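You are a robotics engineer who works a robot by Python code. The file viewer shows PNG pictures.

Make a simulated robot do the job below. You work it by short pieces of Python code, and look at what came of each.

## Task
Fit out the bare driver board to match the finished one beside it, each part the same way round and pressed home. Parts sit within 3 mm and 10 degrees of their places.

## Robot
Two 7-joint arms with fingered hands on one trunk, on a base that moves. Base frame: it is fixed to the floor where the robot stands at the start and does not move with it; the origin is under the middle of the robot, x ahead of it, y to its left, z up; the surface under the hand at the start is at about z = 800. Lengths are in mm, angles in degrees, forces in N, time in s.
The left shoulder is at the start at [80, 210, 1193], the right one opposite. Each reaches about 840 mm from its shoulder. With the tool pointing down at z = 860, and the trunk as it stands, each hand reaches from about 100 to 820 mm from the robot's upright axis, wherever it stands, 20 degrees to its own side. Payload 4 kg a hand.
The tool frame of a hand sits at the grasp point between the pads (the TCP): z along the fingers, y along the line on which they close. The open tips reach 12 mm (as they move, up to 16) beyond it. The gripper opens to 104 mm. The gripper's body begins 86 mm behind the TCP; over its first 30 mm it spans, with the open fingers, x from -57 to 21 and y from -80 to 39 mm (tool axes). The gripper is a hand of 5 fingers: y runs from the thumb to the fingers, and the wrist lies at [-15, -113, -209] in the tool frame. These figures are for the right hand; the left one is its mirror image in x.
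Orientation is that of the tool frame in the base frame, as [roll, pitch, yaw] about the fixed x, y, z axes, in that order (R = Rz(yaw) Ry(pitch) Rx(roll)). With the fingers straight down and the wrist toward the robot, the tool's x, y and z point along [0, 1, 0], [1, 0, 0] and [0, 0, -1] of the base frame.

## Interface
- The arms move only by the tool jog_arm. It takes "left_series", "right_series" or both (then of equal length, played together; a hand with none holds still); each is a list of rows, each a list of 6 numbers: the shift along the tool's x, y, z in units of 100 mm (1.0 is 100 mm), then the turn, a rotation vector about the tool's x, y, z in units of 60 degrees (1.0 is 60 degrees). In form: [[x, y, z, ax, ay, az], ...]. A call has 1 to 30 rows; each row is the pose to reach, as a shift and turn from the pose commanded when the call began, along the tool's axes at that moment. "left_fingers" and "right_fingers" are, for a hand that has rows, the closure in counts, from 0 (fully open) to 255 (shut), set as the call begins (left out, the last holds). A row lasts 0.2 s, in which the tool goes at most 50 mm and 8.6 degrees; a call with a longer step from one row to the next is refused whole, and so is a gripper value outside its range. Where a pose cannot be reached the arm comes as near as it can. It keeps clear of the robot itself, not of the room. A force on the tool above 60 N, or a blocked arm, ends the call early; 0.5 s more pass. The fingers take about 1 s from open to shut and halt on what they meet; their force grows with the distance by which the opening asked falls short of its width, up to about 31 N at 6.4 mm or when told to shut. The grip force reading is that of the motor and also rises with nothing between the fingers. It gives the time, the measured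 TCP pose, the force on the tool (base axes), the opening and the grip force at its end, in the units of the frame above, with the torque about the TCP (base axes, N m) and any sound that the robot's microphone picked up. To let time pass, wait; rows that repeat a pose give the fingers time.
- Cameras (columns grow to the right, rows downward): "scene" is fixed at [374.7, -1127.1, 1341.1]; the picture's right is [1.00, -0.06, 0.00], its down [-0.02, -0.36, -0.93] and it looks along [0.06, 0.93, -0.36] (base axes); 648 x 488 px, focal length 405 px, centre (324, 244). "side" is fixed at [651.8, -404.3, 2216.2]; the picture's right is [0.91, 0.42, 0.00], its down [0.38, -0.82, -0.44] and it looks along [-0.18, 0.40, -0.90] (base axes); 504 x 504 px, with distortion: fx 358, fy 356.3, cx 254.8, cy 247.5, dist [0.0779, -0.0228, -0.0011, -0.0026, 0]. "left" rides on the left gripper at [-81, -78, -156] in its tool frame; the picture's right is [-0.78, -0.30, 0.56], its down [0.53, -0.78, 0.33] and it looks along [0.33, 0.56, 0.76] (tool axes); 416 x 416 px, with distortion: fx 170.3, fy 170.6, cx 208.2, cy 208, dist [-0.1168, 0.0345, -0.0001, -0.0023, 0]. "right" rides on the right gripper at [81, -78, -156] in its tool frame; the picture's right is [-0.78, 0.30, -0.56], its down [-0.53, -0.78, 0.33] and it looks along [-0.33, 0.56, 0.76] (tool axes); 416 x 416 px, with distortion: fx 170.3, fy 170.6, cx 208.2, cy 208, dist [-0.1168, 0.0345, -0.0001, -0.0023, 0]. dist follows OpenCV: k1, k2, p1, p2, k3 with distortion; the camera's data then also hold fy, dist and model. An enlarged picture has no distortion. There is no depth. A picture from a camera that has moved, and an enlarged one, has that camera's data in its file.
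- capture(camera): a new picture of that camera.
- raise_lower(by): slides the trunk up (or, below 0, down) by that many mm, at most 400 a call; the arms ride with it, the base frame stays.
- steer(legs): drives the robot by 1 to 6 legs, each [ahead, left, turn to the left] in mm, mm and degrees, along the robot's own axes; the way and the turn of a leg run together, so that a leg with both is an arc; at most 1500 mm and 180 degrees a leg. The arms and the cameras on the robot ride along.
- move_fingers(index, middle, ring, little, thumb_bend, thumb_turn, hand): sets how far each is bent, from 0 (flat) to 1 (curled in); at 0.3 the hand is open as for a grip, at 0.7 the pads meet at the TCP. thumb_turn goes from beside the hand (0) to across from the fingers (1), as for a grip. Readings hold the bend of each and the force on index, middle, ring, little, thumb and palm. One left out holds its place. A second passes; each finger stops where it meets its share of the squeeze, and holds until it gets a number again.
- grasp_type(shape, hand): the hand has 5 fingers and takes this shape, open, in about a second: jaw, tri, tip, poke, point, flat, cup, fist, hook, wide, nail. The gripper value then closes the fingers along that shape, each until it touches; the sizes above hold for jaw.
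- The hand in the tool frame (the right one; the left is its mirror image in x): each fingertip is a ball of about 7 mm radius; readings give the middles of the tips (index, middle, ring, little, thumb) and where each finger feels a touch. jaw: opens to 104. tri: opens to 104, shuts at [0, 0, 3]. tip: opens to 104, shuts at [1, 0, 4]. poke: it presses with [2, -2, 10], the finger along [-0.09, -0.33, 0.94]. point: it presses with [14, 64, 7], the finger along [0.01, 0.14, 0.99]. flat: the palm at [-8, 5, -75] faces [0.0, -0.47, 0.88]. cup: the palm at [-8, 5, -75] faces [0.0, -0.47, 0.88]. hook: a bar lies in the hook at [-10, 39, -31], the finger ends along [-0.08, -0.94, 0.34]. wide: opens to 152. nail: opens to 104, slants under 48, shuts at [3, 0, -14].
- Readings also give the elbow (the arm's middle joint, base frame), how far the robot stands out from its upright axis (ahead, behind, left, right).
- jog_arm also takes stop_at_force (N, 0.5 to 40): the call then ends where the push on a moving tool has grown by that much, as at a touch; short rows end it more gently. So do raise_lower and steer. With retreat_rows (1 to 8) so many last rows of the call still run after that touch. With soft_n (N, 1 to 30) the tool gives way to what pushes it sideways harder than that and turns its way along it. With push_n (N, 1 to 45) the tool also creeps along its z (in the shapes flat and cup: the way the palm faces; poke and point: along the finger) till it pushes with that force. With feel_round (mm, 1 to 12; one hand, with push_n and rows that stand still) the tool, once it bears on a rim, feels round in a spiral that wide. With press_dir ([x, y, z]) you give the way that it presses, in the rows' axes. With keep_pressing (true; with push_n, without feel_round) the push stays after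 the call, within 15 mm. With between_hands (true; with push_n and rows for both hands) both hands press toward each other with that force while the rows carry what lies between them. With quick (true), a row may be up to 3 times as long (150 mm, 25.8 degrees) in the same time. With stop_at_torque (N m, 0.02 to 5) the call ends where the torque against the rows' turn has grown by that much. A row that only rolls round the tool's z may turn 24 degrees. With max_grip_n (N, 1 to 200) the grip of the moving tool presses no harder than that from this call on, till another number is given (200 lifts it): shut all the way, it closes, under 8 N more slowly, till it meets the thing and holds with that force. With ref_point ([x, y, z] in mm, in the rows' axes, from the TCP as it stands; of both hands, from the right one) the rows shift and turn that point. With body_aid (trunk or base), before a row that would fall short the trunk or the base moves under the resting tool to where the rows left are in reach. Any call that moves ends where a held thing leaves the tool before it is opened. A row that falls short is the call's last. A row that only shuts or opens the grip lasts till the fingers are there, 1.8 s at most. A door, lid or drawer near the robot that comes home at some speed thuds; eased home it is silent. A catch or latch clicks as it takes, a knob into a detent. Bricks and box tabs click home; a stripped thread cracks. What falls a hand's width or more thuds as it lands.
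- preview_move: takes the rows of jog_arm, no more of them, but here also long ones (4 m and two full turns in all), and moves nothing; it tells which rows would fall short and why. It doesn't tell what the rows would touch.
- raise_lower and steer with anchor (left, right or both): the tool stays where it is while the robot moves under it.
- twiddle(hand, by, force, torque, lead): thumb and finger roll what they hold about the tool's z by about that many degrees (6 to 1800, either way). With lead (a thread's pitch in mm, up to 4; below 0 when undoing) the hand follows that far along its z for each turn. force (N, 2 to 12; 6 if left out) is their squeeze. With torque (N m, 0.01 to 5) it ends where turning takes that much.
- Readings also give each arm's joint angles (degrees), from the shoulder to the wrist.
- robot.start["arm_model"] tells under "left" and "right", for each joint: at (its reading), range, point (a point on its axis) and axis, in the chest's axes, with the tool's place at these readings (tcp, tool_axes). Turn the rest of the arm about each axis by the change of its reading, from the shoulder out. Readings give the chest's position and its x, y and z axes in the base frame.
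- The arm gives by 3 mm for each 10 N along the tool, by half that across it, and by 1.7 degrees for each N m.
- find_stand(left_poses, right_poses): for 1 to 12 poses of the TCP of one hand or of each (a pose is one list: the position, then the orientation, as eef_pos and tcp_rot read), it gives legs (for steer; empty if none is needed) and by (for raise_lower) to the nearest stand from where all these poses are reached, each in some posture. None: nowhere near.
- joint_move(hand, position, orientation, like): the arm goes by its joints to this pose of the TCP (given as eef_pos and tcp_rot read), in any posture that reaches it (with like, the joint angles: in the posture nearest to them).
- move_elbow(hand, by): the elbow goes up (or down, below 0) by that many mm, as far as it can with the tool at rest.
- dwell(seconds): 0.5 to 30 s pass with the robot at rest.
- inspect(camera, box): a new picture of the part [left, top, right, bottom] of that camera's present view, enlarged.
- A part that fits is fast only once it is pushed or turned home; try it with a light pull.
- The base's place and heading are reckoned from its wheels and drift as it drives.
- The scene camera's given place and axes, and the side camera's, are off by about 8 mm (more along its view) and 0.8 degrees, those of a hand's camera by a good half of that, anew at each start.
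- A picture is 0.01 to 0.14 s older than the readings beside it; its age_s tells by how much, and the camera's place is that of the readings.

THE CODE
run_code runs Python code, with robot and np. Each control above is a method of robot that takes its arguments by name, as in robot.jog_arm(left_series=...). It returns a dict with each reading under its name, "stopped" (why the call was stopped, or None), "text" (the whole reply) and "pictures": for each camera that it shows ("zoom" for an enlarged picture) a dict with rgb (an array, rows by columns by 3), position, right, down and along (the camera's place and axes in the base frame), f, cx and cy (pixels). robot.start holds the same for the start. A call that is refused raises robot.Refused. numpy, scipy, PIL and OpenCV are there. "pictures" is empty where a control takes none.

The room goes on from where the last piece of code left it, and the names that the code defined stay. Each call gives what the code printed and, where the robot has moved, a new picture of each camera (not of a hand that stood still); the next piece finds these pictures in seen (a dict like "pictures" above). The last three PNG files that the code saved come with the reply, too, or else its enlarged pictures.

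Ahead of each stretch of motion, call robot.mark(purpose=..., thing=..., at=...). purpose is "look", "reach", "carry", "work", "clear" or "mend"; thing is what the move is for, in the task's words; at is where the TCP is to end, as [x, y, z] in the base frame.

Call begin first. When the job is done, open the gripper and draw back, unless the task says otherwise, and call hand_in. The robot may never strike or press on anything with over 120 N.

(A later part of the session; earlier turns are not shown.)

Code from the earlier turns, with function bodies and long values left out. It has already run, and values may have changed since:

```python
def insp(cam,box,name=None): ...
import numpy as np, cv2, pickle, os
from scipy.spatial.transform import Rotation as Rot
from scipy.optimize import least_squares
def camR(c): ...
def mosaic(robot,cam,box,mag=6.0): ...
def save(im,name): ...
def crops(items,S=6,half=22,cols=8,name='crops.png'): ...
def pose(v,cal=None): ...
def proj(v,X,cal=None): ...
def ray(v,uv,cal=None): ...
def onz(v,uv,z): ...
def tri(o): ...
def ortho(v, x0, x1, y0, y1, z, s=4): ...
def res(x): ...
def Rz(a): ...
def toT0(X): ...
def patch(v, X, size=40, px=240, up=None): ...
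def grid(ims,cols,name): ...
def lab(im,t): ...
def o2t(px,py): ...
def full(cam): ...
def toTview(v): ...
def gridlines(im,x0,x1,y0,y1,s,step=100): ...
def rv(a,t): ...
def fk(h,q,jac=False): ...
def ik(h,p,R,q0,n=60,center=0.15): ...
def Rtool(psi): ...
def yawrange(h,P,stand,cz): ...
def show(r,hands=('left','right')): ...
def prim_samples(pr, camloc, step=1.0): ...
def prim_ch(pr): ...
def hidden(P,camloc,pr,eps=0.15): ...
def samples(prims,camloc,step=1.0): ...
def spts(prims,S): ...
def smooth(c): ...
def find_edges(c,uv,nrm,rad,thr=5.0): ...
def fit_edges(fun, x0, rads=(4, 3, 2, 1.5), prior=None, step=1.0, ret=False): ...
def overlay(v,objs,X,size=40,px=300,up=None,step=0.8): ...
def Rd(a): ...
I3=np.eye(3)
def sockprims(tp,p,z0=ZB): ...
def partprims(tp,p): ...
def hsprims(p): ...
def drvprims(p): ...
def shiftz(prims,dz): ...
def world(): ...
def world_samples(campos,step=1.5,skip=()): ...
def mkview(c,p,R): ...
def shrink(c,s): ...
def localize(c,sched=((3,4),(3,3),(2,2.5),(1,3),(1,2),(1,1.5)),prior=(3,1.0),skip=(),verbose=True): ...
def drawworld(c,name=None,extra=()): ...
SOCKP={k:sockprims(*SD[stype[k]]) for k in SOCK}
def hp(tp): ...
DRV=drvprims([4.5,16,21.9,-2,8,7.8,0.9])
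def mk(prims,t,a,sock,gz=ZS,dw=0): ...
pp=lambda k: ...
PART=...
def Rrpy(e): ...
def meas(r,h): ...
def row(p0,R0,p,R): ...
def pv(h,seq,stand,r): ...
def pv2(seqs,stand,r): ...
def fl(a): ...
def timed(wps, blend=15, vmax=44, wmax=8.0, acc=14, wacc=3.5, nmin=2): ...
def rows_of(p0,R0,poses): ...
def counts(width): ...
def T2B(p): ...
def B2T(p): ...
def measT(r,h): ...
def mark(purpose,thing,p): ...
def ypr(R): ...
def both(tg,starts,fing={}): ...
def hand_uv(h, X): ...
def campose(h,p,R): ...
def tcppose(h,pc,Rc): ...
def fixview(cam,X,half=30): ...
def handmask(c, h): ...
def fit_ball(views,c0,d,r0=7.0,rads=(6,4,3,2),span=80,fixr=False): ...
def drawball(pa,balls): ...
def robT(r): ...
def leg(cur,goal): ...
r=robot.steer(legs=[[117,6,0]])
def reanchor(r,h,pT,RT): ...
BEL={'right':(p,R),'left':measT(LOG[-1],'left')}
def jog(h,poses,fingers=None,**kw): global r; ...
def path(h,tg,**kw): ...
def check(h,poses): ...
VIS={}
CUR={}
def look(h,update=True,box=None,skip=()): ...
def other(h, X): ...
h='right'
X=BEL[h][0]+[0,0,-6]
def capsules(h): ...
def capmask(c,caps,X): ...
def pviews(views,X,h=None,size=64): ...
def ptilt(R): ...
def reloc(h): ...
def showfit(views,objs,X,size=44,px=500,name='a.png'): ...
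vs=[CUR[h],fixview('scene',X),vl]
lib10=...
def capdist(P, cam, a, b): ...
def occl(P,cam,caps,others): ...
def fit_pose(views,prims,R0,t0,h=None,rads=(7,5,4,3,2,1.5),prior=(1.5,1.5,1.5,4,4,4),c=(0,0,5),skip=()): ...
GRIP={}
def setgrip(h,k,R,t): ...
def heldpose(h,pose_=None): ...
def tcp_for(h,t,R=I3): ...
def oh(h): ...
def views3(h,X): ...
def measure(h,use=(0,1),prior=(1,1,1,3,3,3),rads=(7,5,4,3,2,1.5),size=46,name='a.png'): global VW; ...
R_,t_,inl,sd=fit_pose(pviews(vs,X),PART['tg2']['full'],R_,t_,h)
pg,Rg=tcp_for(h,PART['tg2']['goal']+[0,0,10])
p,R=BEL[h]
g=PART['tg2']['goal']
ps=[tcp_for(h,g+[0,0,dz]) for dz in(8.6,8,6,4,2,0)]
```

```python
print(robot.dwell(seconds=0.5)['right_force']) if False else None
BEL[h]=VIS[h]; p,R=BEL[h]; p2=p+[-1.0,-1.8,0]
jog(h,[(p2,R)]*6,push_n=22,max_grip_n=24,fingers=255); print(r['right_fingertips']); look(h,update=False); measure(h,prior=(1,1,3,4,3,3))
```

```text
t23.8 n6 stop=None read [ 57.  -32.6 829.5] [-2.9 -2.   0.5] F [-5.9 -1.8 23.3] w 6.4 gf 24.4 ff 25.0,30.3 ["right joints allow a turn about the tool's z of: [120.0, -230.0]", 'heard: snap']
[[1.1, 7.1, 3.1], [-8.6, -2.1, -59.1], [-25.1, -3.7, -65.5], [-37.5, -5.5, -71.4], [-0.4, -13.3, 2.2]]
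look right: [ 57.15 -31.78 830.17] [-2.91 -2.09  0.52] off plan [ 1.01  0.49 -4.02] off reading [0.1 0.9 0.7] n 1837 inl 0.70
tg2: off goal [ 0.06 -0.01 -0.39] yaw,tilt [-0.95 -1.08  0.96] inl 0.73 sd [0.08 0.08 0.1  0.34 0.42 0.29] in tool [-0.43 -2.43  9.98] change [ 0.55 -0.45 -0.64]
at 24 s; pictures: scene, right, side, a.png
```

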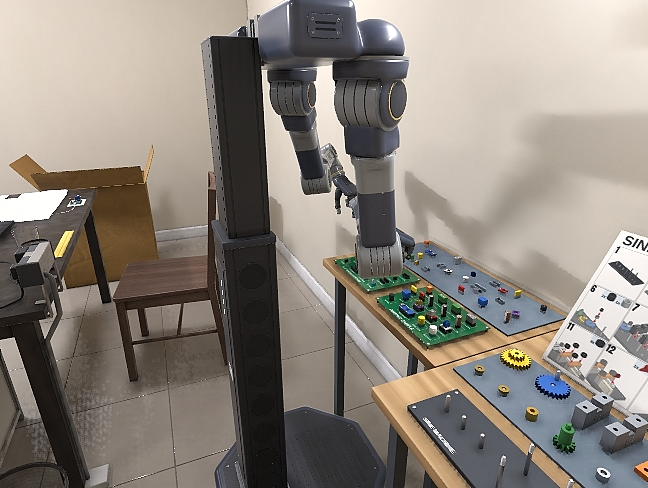

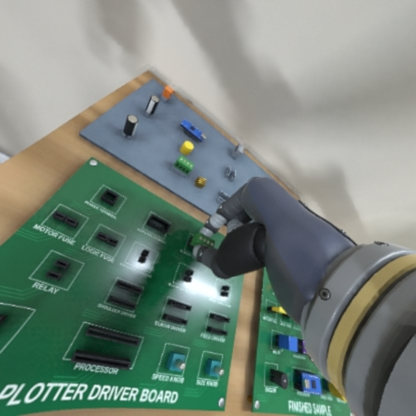

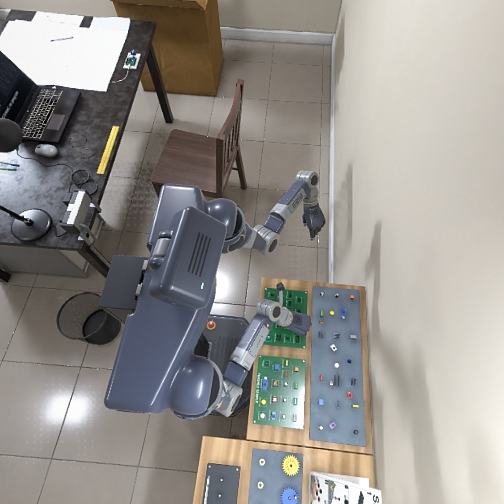

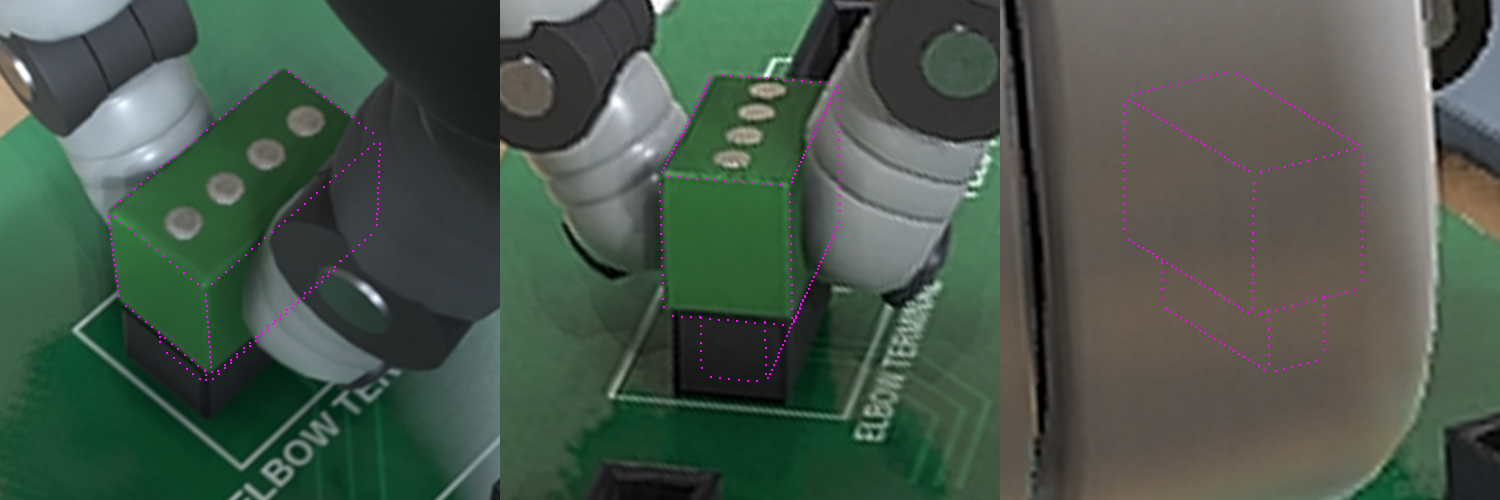

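```python
def seat(k):
    P=PART[k]; P['state']='done'; P['t']=P['goal'].copy(); P['R']=I3.copy(); P['a']=0
seat('tg2')
def Rypr(e): return Rtool(e[0])@Rot.from_rotvec(np.radians([e[1],e[2],0])).as_matrix()
BEL[h]=(VIS[h][0]+[0.5,0,-7],Rypr([-2.9,-1.5,0.15]))
BALLZ=3.4
def pickpose(k,psi,zball,d=(0,0)):
    P=PART[k]; R=Rtool(psi); return P['t']+R@np.array([d[0],d[1],0])+[0,0,zball+BALLZ],R
def leave(h,opening,thing,up=(8,16,28)):
    p,R=BEL[h]; ps=[(p+[0,0,dz],R) for dz in up]; return ps
def goto_pick(h,k,psi,zball,opening,hover=16,first=(),d=(0,0),zt=872):
    pg,Rg=pickpose(k,psi,zball,d); pg=pg+[0,0,hover]; p,R=(first[-1] if len(first) else BEL[h])
    dv=pg-p; dv[2]=0; dv/=np.linalg.norm(dv)
    a=np.r_[p[:2]+dv[:2]*12,max(zt,p[2])]; b=np.r_[pg[:2]-dv[:2]*12,zt]
    ps=list(first)+timed([(p,R),(a,R),(b,Rg),(pg+[0,0,8],Rg),(pg,Rg)]); check(h,ps); return ps
first=leave(h,28,'',up=(8,16,28))
ps=goto_pick(h,'d_w',37.5,3.8,28,first=first)
mark('reach','white feed driver',ps[-1][0]); jog(h,ps,fingers=counts(28)); look(h); print(r['right_fingertips'])
def verify(k,views,h=None,prior=(1,1,2,3,3,3),name='b.png',size=44):
    P=PART[k]; R,t,inl,sd=fit_pose(pviews(views,P['t']+[0,0,5],None,size+24),P['prims'],P['R'],P['t'],h,prior=prior,skip=(k,),rads=(5,4,3,2,1.5))
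    print(f"{k}: moved {(t-P['t']).round(2)} yaw,tilt {ptilt(R).round(2)} inl {inl:.2f} sd {sd.round(2)}")
    if name: showfit(views,[(P['prims'],R,t)],t+[0,0,4],size,400,name)
    return R,t
vl=reloc('left'); verify('tg2',[vl,fixview('side',PART['tg2']['t']),fixview('scene',PART['tg2']['t'])]);
verify('d_w',[CUR[h],vl],h,name='a.png',size=60)
```

```text
t26.9 n13 stop=None read [ 190.8 -103.8  832.1] [37.4  0.2 -0.3] F [-0.1 -0.3  0.5] w 29.9 gf 0.1 ff 0.0,0.0 ["right joints allow a turn about the tool's z of: [140.0, -100.0]"]
look right: [ 191.45 -104.78  832.37] [37.4   0.15 -0.34] off plan [-1.   -3.05 -3.63] off reading [ 0.7 -1.   0.3] n 1498 inl 0.64
[[-0.2, 21.0, 3.6], [-9.2, -3.8, -47.9], [-25.2, -6.9, -55.3], [-36.4, -7.6, -61.6], [-0.6, -21.4, 2.6]]
tg2: moved [ 0.19 -0.05 -0.25] yaw,tilt [-1.63 -0.76 -0.43] inl 0.81 sd [0.04 0.12 0.08 0.39 0.36 0.25]
d_w: moved [-0.16 -0.03 -0.01] yaw,tilt [37.17 -0.41 -0.41] inl 0.67 sd [0.04 0.03 0.05 0.3  0.31 0.2 ]
at 27 s; pictures: scene, right, side, b.png, a.png
```

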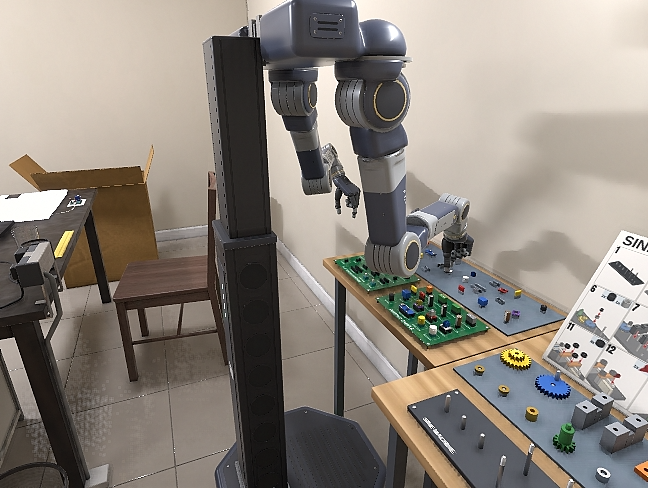

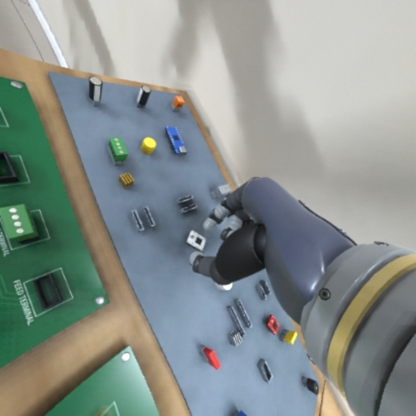

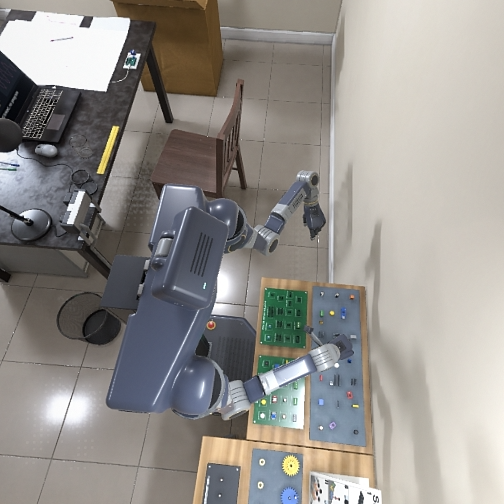

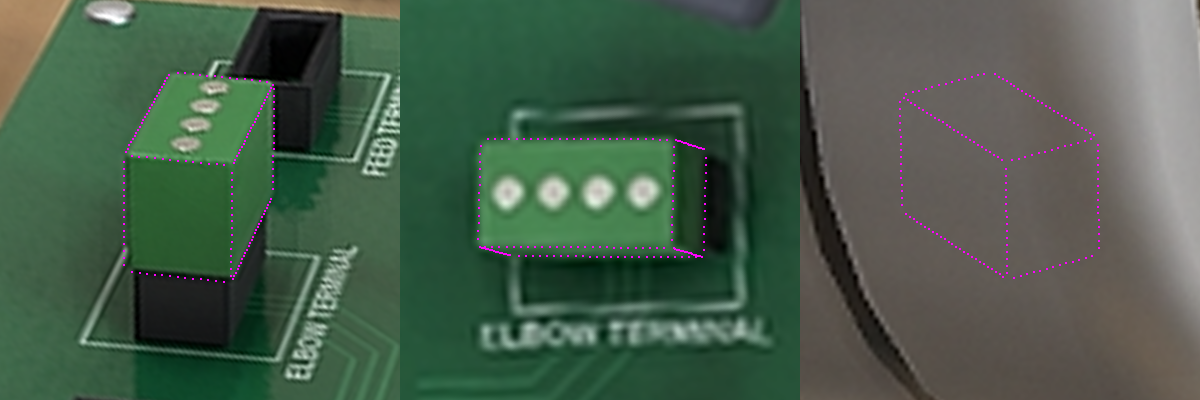

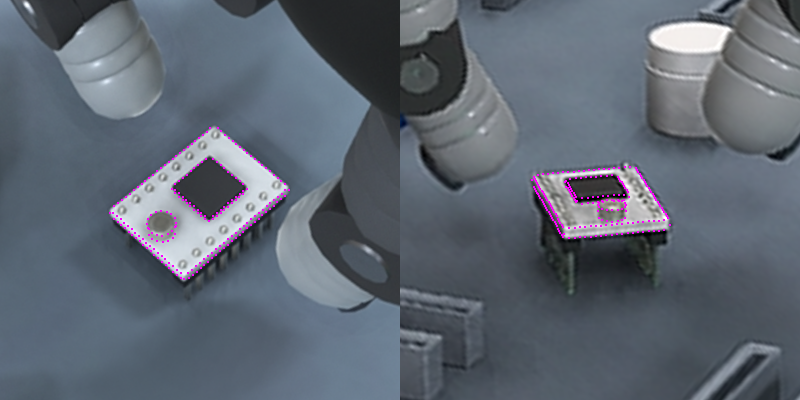

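```python
def pick(h,k,psi,zball,grip,d=(0,0.7),nclose=3):
    pg,Rg=pickpose(k,psi,zball,d); p,R=BEL[h]
    ps=timed([(p,R),(np.r_[pg[:2],p[2]-3],Rg),(pg,Rg)],blend=3,acc=5,nmin=3)
    jog(h,ps); look(h)
    jog(h,[(pg,Rg)]*nclose,fingers=255,max_grip_n=grip); look(h,update=False)
    P=PART[k]; P['state']='held'; setgrip(h,k,P['R'],P['t']); print(r[h+'_fingertips'][0],r[h+'_fingertips'][4])
PINS=[('box',s*6.5,0,-7,0,0.7,18,'occ') for s in(-1,1)]
HDR=[('box',s*6.5,0,0,2.9,2.6,21) for s in(-1,1)]
for k in('d_w','d_r','d_p'): PART[k]['full']=DRV+HDR
PART['d_w']['t']+=[-0.1,0,0]
mark('reach','white feed driver',pickpose('d_w',37.3,3.8)[0])
pick(h,'d_w',37.3,3.8,14); R_,t_=measure(h,use=(0,1,2))
```

```text
t27.7 n3 stop=None read [ 193.3 -101.4  821.6] [37.4 -0.2  0. ] F [-0.2 -0.   0. ] w 29.9 gf 0.0 ff 0.0,0.0 ["right joints allow a turn about the tool's z of: [130.0, -100.0]"]
look right: [ 192.84 -101.15  820.95] [37.44 -0.19 -0.09] off plan [-0.06  0.15  0.95] off reading [-0.4  0.2 -0.7] n 1276 inl 0.65
t28.8 n3 stop=None read [ 192.8 -101.6  820.2] [37.3 -0.3  0. ] F [ 0.5  0.3 -0.7] w 13.6 gf 13.2 ff 1.3,1.4 ["right joints allow a turn about the tool's z of: [130.0, -100.0]"]
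look right: [ 193.38 -101.41  820.18] [37.39 -0.2  -0.08] off plan [ 0.47 -0.1   0.18] off reading [ 0.6  0.2 -0. ] n 1245 inl 0.65
[0.6, 11.3, 3.9] [0.8, -16.8, 3.3]
d_w: off goal [209.88 -18.45  -7.68] yaw,tilt [38.9   0.22 -0.65] inl 0.62 sd [0.04 0.03 0.04 0.32 0.34 0.22] in tool [ 0.09 -1.84  7.35] change [-0.29 -0.81 -0.02]
at 29 s; pictures: scene, right, side, a.png
```

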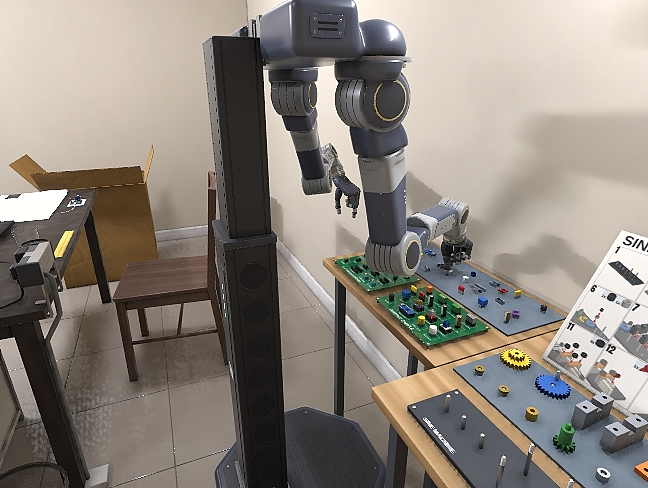

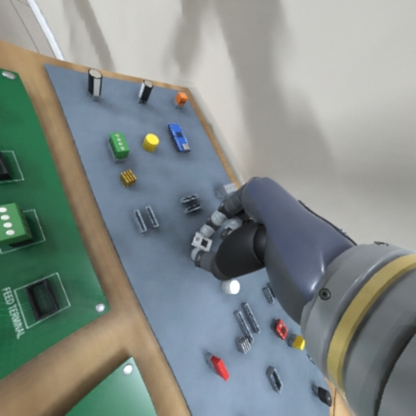

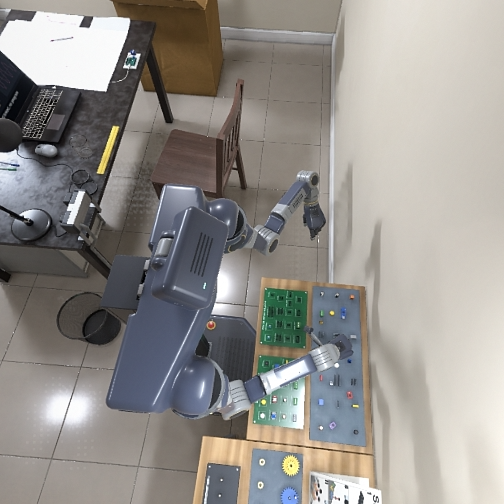

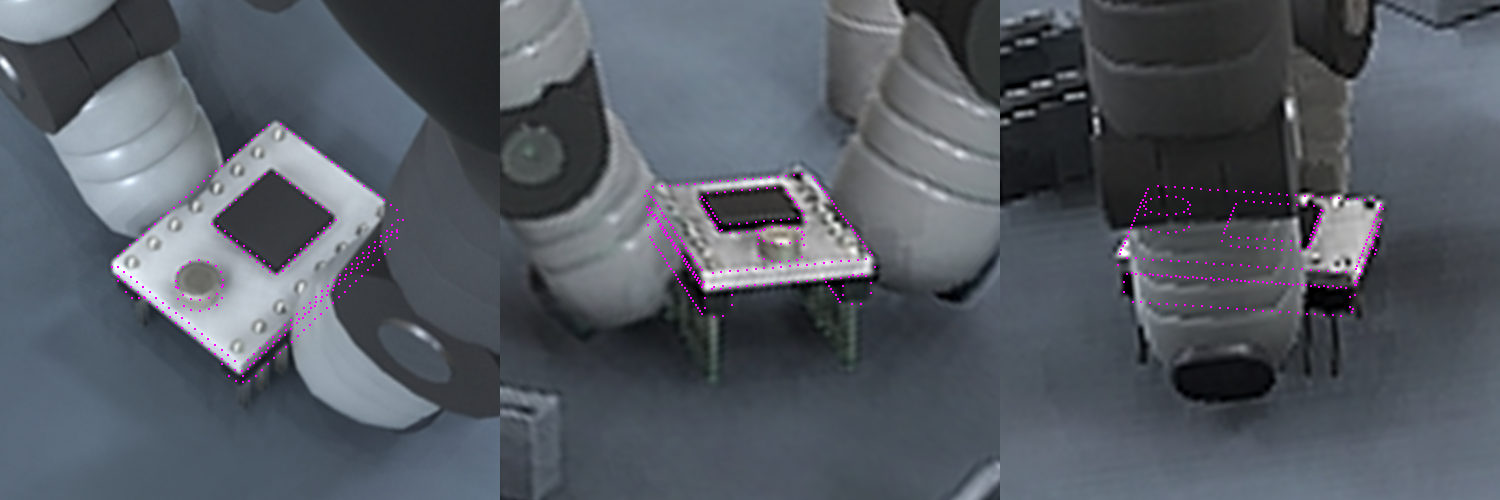

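```python
def carry(h,dz=11,zt=872,lift=(1,4,10,18),via=(),Rg_=I3,thing=''):
    k=GRIP[h][0]; pg,Rg=tcp_for(h,PART[k]['goal']+[0,0,dz],Rg_); p,R=BEL[h]
    first=[(p+[0,0,a],R) for a in lift]; p1=first[-1][0]
    dv=pg-p; dv[2]=0; dv/=np.linalg.norm(dv); zt=max(zt,pg[2]+22)
    a=np.r_[p[:2]+dv[:2]*10,zt]; b=np.r_[pg[:2]-dv[:2]*10,zt]
    ps=first+timed([(p1,R),(a,R)]+list(via)+[(b,Rg),(pg+[0,0,9],Rg),(pg,Rg)]); check(h,ps[:30])
    mark('carry',thing,pg)
    while len(ps)>30: raise RuntimeError('too long %d'%len(ps))
    jog(h,ps); look(h)
carry(h,thing='white feed driver'); R_,t_=measure(h); print(r['right_fingertips'])
```

```text
t31.9 n14 stop=None read [-16.9 -84.4 839.1] [-1.5  0.5  0.1] F [-0.6 -0.9  0.1] w 13.2 gf 14.5 ff 12.2,12.3 ["right joints allow a turn about the tool's z of: [50.0, -270.0]"]
look right: [-15.66 -83.12 838.67] [-1.42  0.48  0.06] off plan [ 0.45  1.04 -0.16] off reading [ 1.3  1.3 -0.4] n 2220 inl 0.71
d_w: off goal [ 0.75  1.45 11.96] yaw,tilt [0.5  0.05 1.93] inl 0.67 sd [0.04 0.05 0.05 0.22 0.48 0.28] in tool [ 0.52 -1.55  6.23] change [ 0.43  0.29 -1.13]
[[0.4, 10.3, 4.1], [-8.2, -2.2, -58.9], [-25.4, -3.6, -65.7], [-36.6, -5.0, -69.8], [-0.2, -15.4, 2.0]]
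at 32 s; pictures: scene, right, side, a.png
```

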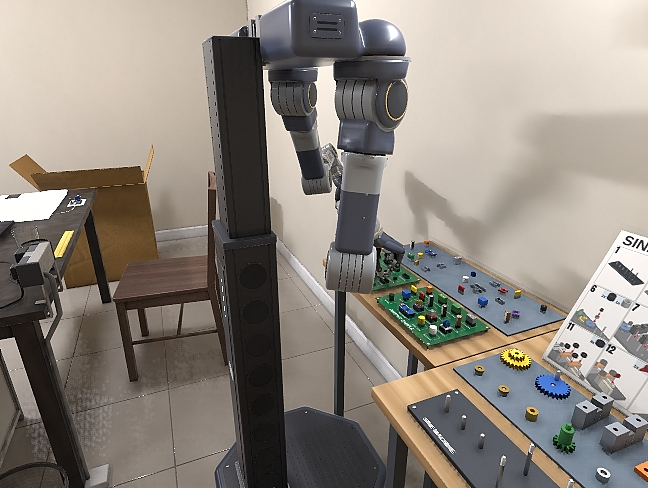

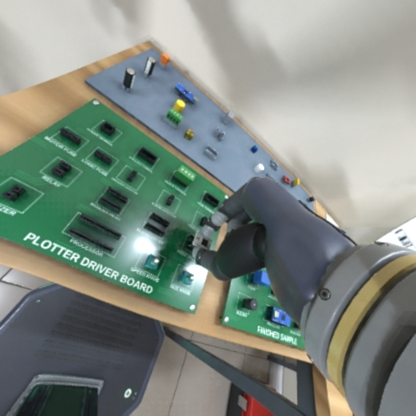

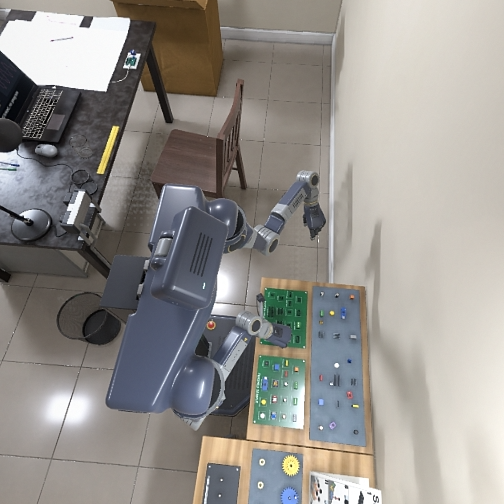

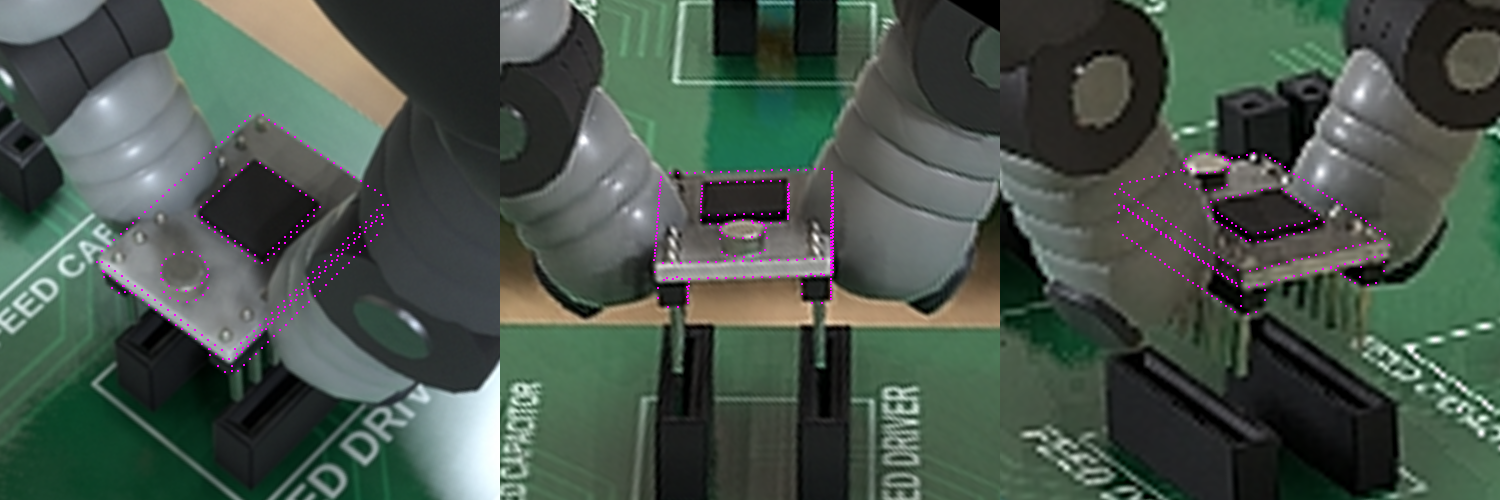

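```python
def enter(h,dzs=None,stop=6,Rg_=I3,bias=(0,0),thing=''):
    k=GRIP[h][0]; g=PART[k]['goal']; z0=(heldpose(h)[1]-g)[2]
    dzs=dzs or [z0-0.7,min(z0-1.5,9),7,5,3,1.5]
    ps=[tcp_for(h,g+[bias[0],bias[1],dz],Rg_) for dz in dzs]
    mark('work',thing,ps[-1][0]); Rc=ps[-1][1]; jog(h,ps,stop_at_force=stop); look(h,update=False)
    # after a stop the command lies on the line, as far as the tool got
    if r['stopped']: BEL[h]=(np.r_[ps[-1][0][:2],VIS[h][0][2]],Rc)
enter(h,thing='white feed driver'); R_,t_=measure(h,use=(0,1,2))
```

```text
t33.4 n6 stop=None read [-17.5 -86.4 830.4] [-1.8 -1.5  0.1] F [-1.4  0.9  4.9] w 13.2 gf 13.7 ff 12.0,13.5 ["right joints allow a turn about the tool's z of: [60.0, -280.0]"]
look right: [-16.32 -84.78 829.98] [-1.9  -1.46  0.12] off plan [ 0.3  -0.2   1.72] off reading [ 1.1  1.6 -0.4] n 2168 inl 0.70
d_w: off goal [ 0.94 -1.12  4.26] yaw,tilt [ 0.22 -3.24 -0.55] inl 0.45 sd [0.04 0.04 0.05 0.25 0.43 0.26] in tool [-0.37 -0.86  5.19] change [-0.89  0.7  -1.03]
at 33 s; pictures: scene, right, side, a.png
```

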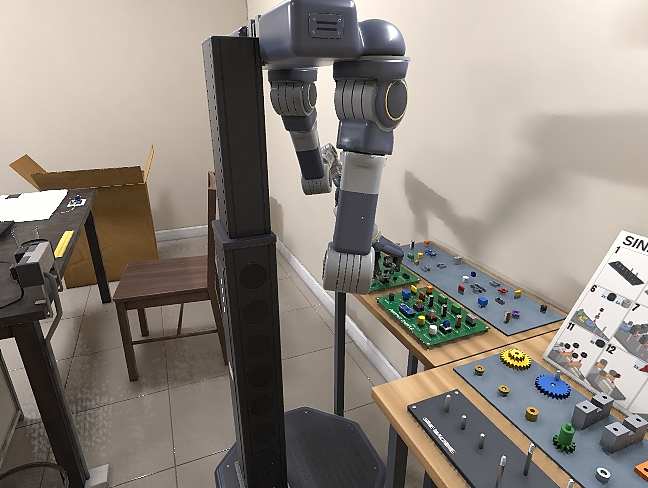

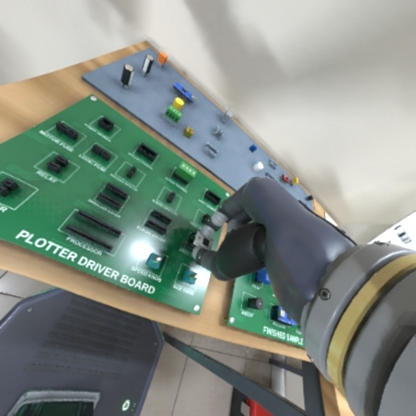

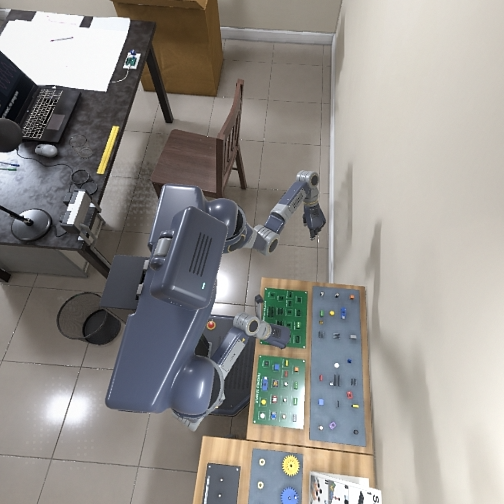

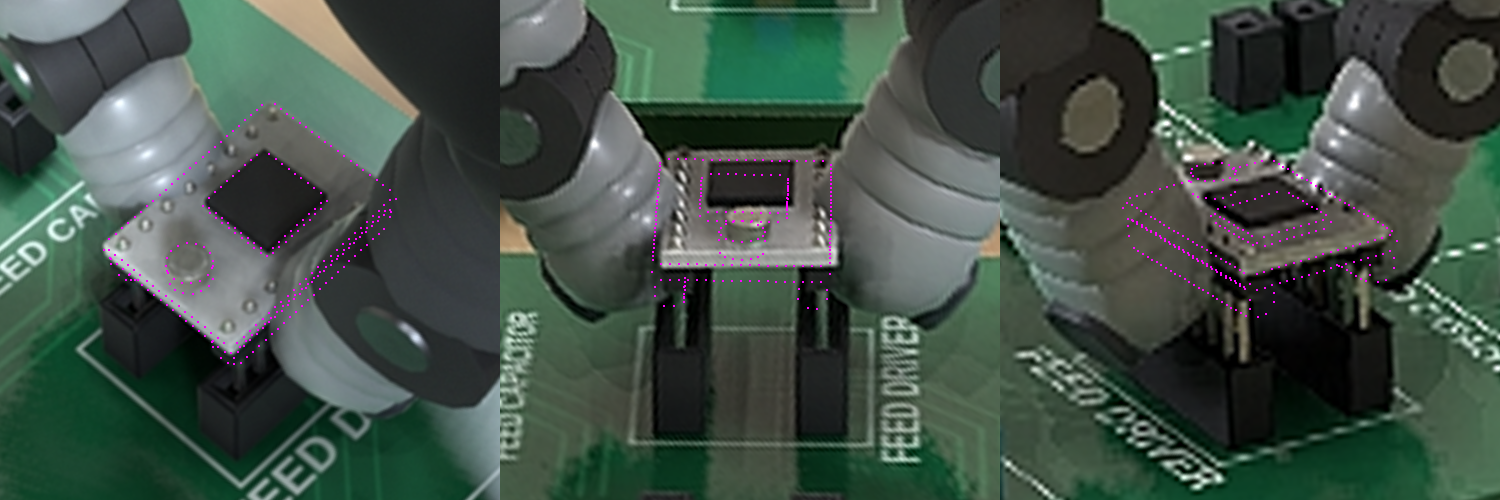

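```python
def edge_score(views,prims,R,t,h,skip=()):
    caps=capsules(h) if h else []; others=[o for o in world() if o[3]!='edge' and o[3] not in skip and np.hypot(*(o[2][:2]-t[:2]))<110]; sc=[]
    for v in views:
        cam=pose(v)[0]; S=samples(prims,R.T@(cam-t),0.6); P=spts(prims,S)@R.T+t; Tg=np.vstack([s[1] for s in S])@R.T
        uv=proj(v,P); d=proj(v,P+Tg*0.1)-uv; d/=np.linalg.norm(d,axis=1)[:,None]+1e-9; n=np.stack([-d[:,1],d[:,0]],1)
        off,ok,st=find_edges(v,uv,n,2,thr=3); vis=occl(P,cam,caps,others); sc.append((np.exp(-off**2/2/.7**2)*ok*np.minimum(st/15,1))[vis])
    return np.concatenate(sc).mean()
def measure(h,use=(0,1),prior=(1,1,1.5,3,3,3),size=46,name='a.png',dzs=(0,),extra=(),fresh=True):
    global VW
    k=GRIP[h][0]; P=PART[k]; R0,t0=heldpose(h); X=t0+[0,0,2]; prims=P.get('full',P['prims'])
    if fresh: VW=views3(h,X)
    pv_=pviews([VW[i] for i in use],X,None,size+28); best=None
    starts=[(R0,t0+[0,0,dz],rads) for dz in dzs for rads in((7,5,4,3,2,1.5),(3,3,2,1.5))]+[(a,b,(4,3,2,1.5)) for a,b in extra]
    for Ra,ta,rads in starts:
        R,t,inl,sd=fit_pose(pv_,prims,Ra,ta,h,rads=rads,prior=prior); s=edge_score(pv_,prims,R,t,h)
        if best is None or s>best[0]: best=(s,R,t,inl,sd)
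    s,R,t,inl,sd=best; old=GRIP[h][2]; setgrip(h,k,R,t)
    print(f"{k}: off goal {(t-P['goal']).round(2)} yaw,tilt {ptilt(R).round(2)} score {s:.2f} inl {inl:.2f} in tool {GRIP[h][2].round(2)} change {(GRIP[h][2]-old).round(2)}")
    showfit(VW,[(prims,R,t)],X,size,500,name); return R,t
def insock(k,zs): return [(I3,PART[k]['goal']+[0,0,z]) for z in zs]
R_,t_=measure(h,use=(0,1,2),extra=insock('d_w',(4,5,6)),fresh=False); print(r['right_fingertips'])
```

```text
d_w: off goal [ 0.14 -0.26  5.83] yaw,tilt [ 0.48 -1.67  0.8 ] score 0.67 inl 0.67 in tool [ 0.46 -1.64  3.61] change [ 0.83 -0.78 -1.59]
[[0.4, 10.3, 4.1], [-8.2, -2.2, -58.9], [-25.4, -3.6, -65.7], [-36.6, -5.0, -69.8], [-0.2, -15.4, 2.0]]
at 33 s; pictures: a.png
```

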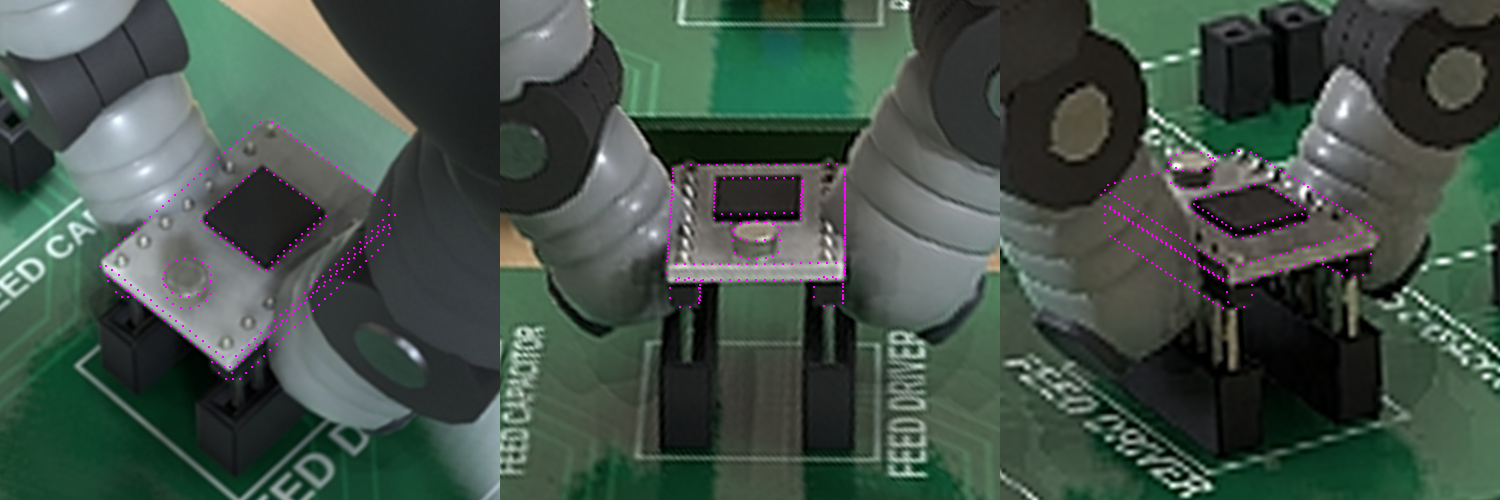

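```python
def release_up(h,opening,top,thing,psi=None,off=(0,0)):
    k=GRIP[h][0]; P=PART[k]; R,t=heldpose(h); P['state']='started'; P['R']=R; P['t']=t
    p,Rc=BEL[h]; psi=np.round(ypr(Rc)[0]/90)*90 if psi is None else psi; Rg=Rtool(psi)
    pg=np.r_[P['goal'][:2]+off,t[2]+top+13.5]+Rg@np.array([0,1.0,0])
    mark('work',thing,pg)
    jog(h,[(p+[0,0,1.5],Rc),(np.r_[p[:2],(p[2]+pg[2])/2],Rc),(pg,Rg)],fingers=counts(opening)); look(h)
release_up(h,25,5.5,'white feed driver')
vs=views3(h,PART['d_w']['t']); verify('d_w',vs,h,name='a.png');
```

```text
t34.4 n3 stop=None read [-16.5 -86.1 845.1] [ 0.2 -0.3  0.3] F [-0.1 -0.6  0.9] w 23.0 gf 0.1 ff 0.0,0.0 ["right joints allow a turn about the tool's z of: [50.0, -270.0]"]
look right: [-16.42 -84.97 845.02] [ 0.11 -0.36  0.37] off plan [ 0.58 -0.97 -0.32] off reading [ 0.1  1.1 -0.1] n 2326 inl 0.72
d_w: moved [-0.08  0.37 -0.25] yaw,tilt [1.11 0.24 0.49] inl 0.68 sd [0.03 0.06 0.04 0.29 0.53 0.32]
at 34 s; pictures: scene, right, side, a.png
```

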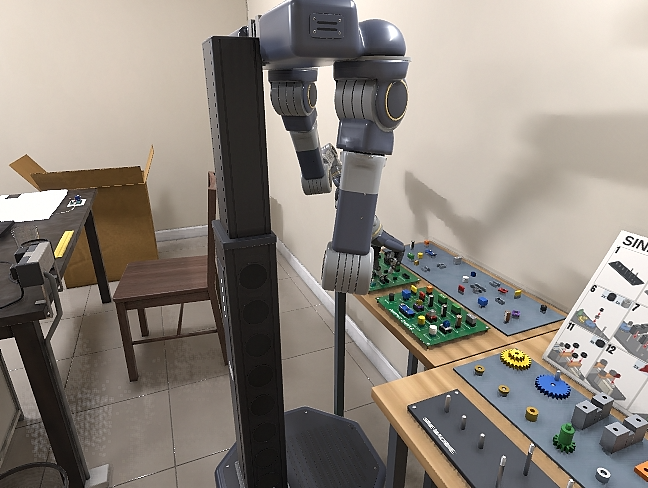

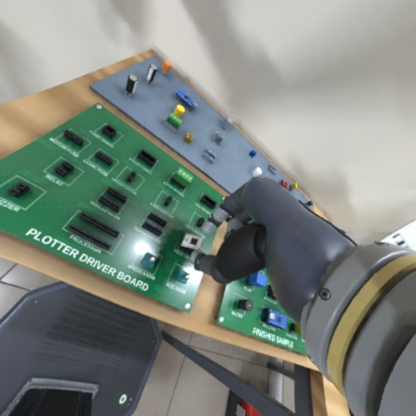

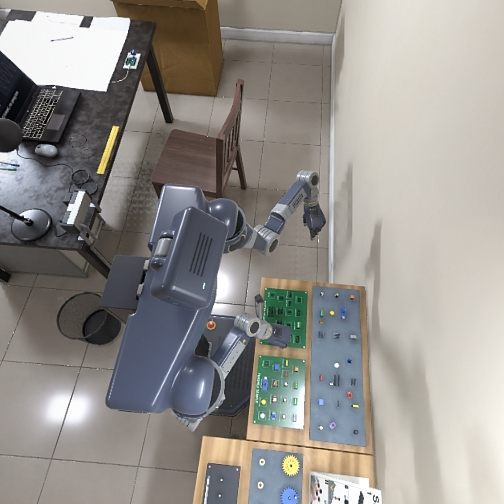

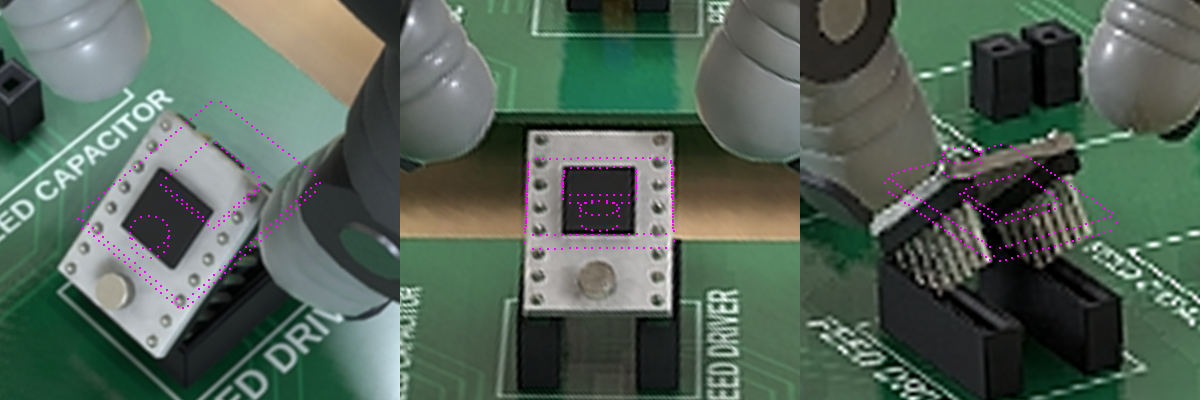

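```python
k='d_w'; P=PART[k]; P['state']='held'
pv_=pviews(vs,P['goal']+[0,3,10],None,70); best=None
for ang in(-28,-35,-42):
  for dw in(1,3,5):
    for dz in(4,6,8):
        R,t,inl,sd=fit_pose(pv_,DRV+HDR,rv([1,0,0],np.radians(ang)),P['goal']+[0,dw,dz],h,prior=(1,2,2,6,2,2),rads=(6,4,2.5,1.5)); s=edge_score(pv_,DRV+HDR,R,t,h)
        if best is None or s>best[0]: best=(s,R,t)
s,R_,t_=best; print(s,(t_-P['goal']).round(2),ptilt(R_).round(1))
PINM=[('box',s*6.5,(i-3.5)*2.54,-7,0,0.64,0.64) for s in(-1,1) for i in range(8)]
showfit(vs,[(DRV+HDR,R_,t_),(SOCKP['d_fe'],I3,np.array([-18,-84,0.]),(0,255,255))],t_,40,520)
grid([patch(v,t_,40,520) for v in vs],3,'b.png')
for q in[(0,11,2.9),(0,10.5,0),(0,9,-7),(0,0,-7),(0,-9,-7),(0,-11,4.5)]: print(q,(R_@np.array(q)+t_-P['goal']).round(1))
```

```text
0.7033558503869749 [0.02 3.48 6.33] [  0.3 -39.4  -0.4]
(0, 11, 2.9) [-0.  13.8  1.6]
(0, 10.5, 0) [ 0.  11.6 -0.3]
(0, 9, -7) [ 0.   6.  -4.8]
(0, 0, -7) [ 0.1 -1.   0.9]
(0, -9, -7) [ 0.1 -7.9  6.6]
(0, -11, 4.5) [ 0.  -2.2 16.8]
at 34 s; pictures: a.png, b.png
```

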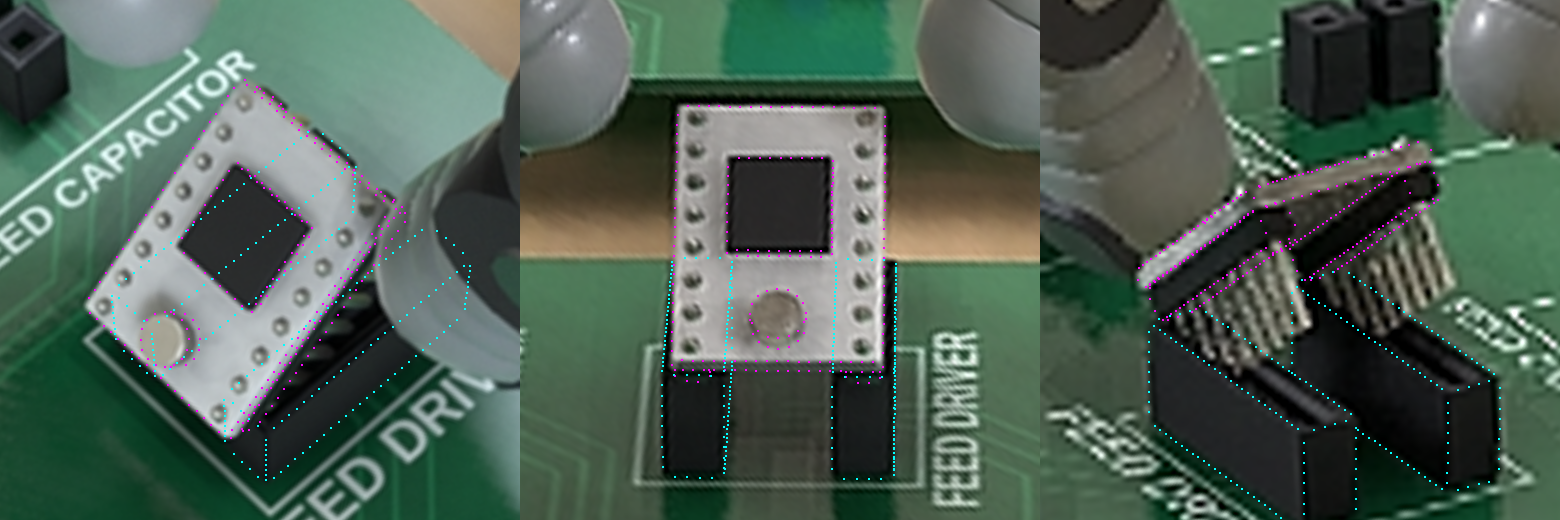

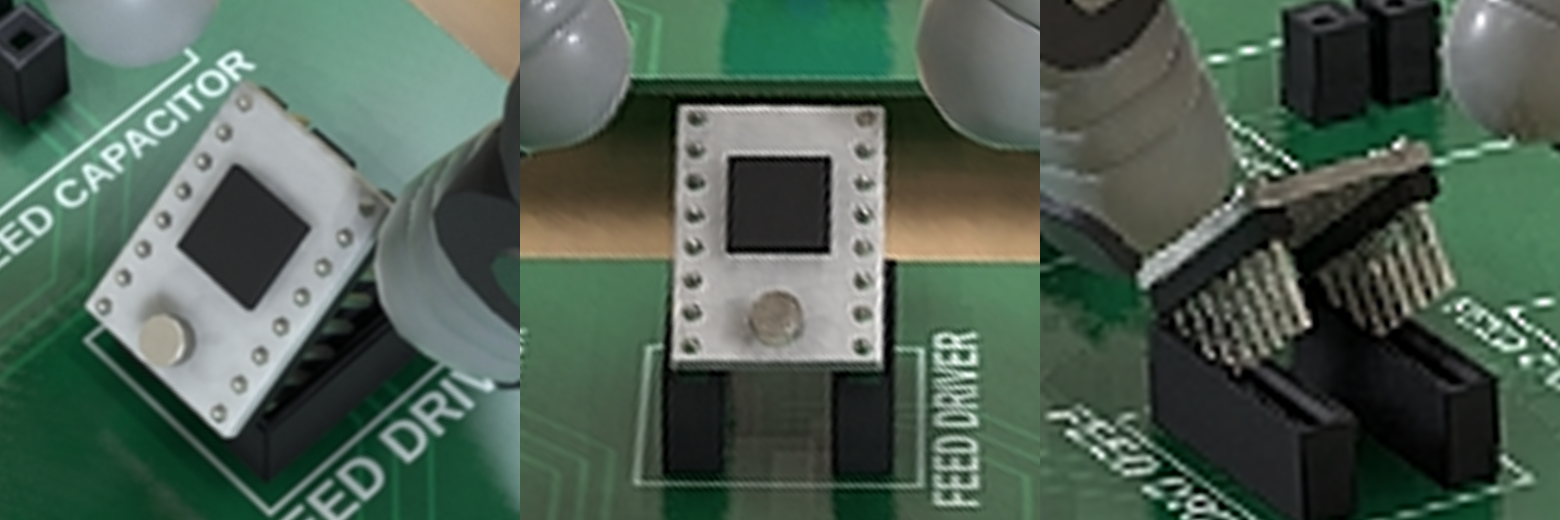

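```python
P['R']=R_; P['t']=t_; P['state']='started'
def grasp_pose(k,psi_rel,zball,d=(0,1.0)):
    P=PART[k]; Rt=P['R']@Rtool(psi_rel); return P['t']+P['R']@np.array([0,0,zball+BALLZ])+Rt@np.array([d[0],d[1],0]),Rt
pg,Rg=grasp_pose('d_w',0,5.5)
ps=timed([BEL[h],(pg+[0,1,5],Rg),(pg,Rg)],wmax=7,blend=6); check(h,ps)
mark('mend','white feed driver',pg); jog(h,ps,fingers=counts(28)); show(r,('right',)); look(h); print((BEL[h][0]-pg).round(2))
vs=views3(h,P['t']); R_,t_=verify('d_w',vs,h,name='a.png',size=60)
```

```text
t36.7 n9 stop=None read [-19.5 -76.1 834.6] [ -0.    0.2 -39.5] F [ 0.3 -0.3  1.2] w 29.4 gf 0.0 ff 0.0,0.0 ["right joints allow a turn about the tool's z of: [10.0, -180.0]"]
t 36.7 stopped None
right pos [606.6, -101.7, 834.6] rot [-179.7, 39.5, 108.8] F [0.4, -0.2, 1.2] T [0.0, -0.01, -0.03] w 29.4 gf 0.0
   tips [[-0.1, 21.1, 3.4], [-9.3, -4.2, -47.0], [-25.4, -6.6, -55.4], [-36.5, -8.5, -62.2], [0.3, -21.8, 2.0]] ff [0.0, 0.1, 0.0, 0.1, 0.0, 0.0] bend [0.59, 0.93, 0.95, 0.96, 0.58, 1.0]
   q [-46.9, 24.6, -48.8, 63.6, -22.7, -113.6, 70.5] elbow [563.5, -308.0, 1037.8] chest [359.2, -226.0, 1312.3]
look right: [-17.31 -74.48 834.05] [  0.06   0.3  -39.43] off plan [-0.28  0.39  0.33] off reading [ 2.2  1.6 -0.6] n 3028 inl 0.62
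[-0.28  0.39  0.33]
d_w: moved [ 0.05 -0.01  0.05] yaw,tilt [  0.22 -39.92  -0.26] inl 0.78 sd [0.02 0.05 0.03 0.22 0.25 0.27]
at 37 s; pictures: scene, right, side, a.png
```

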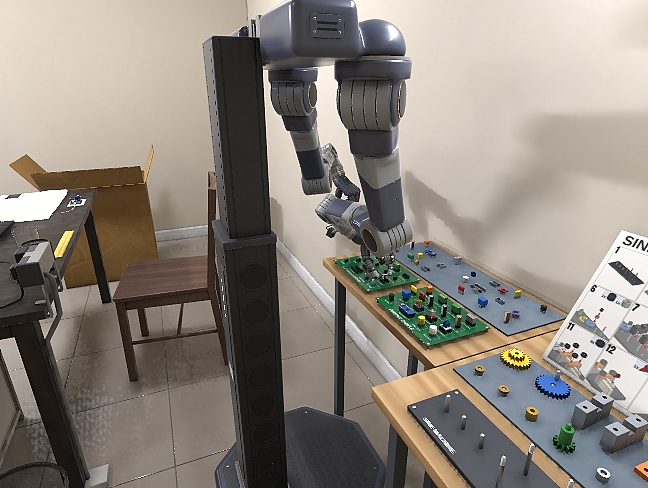

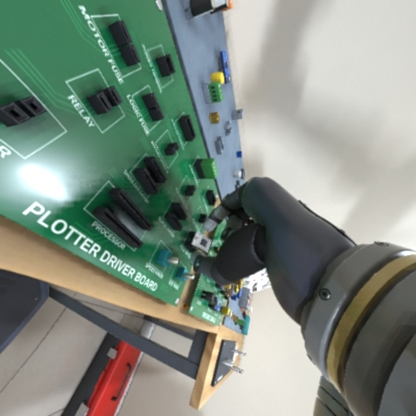

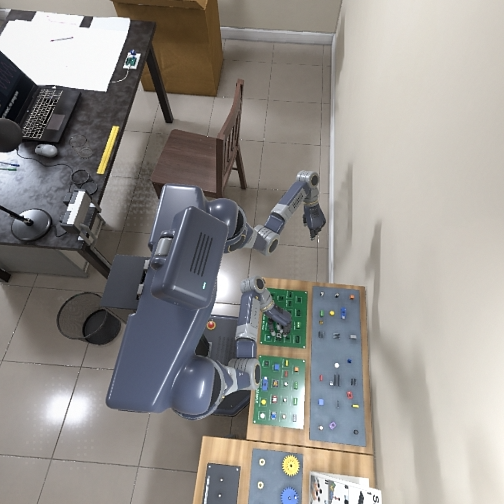

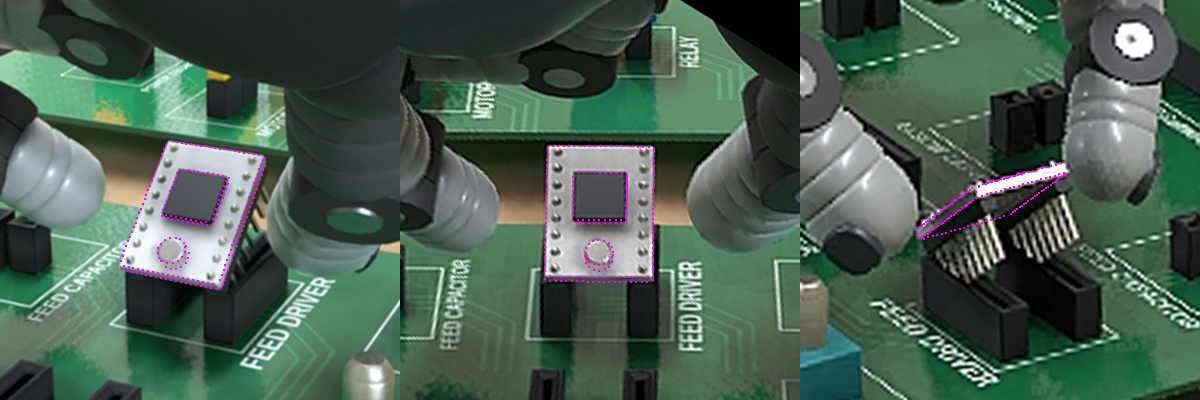

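```python
P['R']=R_; P['t']=t_
pg,Rg=grasp_pose('d_w',0,5.5)
jog(h,[(pg,Rg)]*5,fingers=255,max_grip_n=14); look(h,update=False); P['state']='held'; setgrip(h,k,P['R'],P['t']); print(r['right_fingertips'])
R_,t_=measure(h,use=(0,1,2))
```

```text
t38.2 n5 stop=None read [-17.1 -75.4 836.3] [  0.1  -0.5 -39.7] F [1.2 1.4 5.9] w 8.6 gf 13.3 ff 16.8,7.8 ["right joints allow a turn about the tool's z of: [50.0, -180.0]"]
look right: [-16.56 -73.48 835.15] [  0.07  -0.23 -39.71] off plan [0.41 1.34 1.43] off reading [ 0.6  1.9 -1.2] n 3154 inl 0.61
[[1.5, 6.3, 2.3], [-9.4, -3.6, -52.0], [-24.7, -7.7, -59.6], [-36.9, -8.1, -66.1], [0.2, -7.5, 0.9]]
d_w: off goal [-0.04  2.26  6.56] yaw,tilt [  0.76 -39.14  -0.19] score 0.54 inl 0.57 in tool [-1.19 -1.52 11.49] change [-1.04 -0.11  0.63]
at 38 s; pictures: scene, right, side, a.png
```

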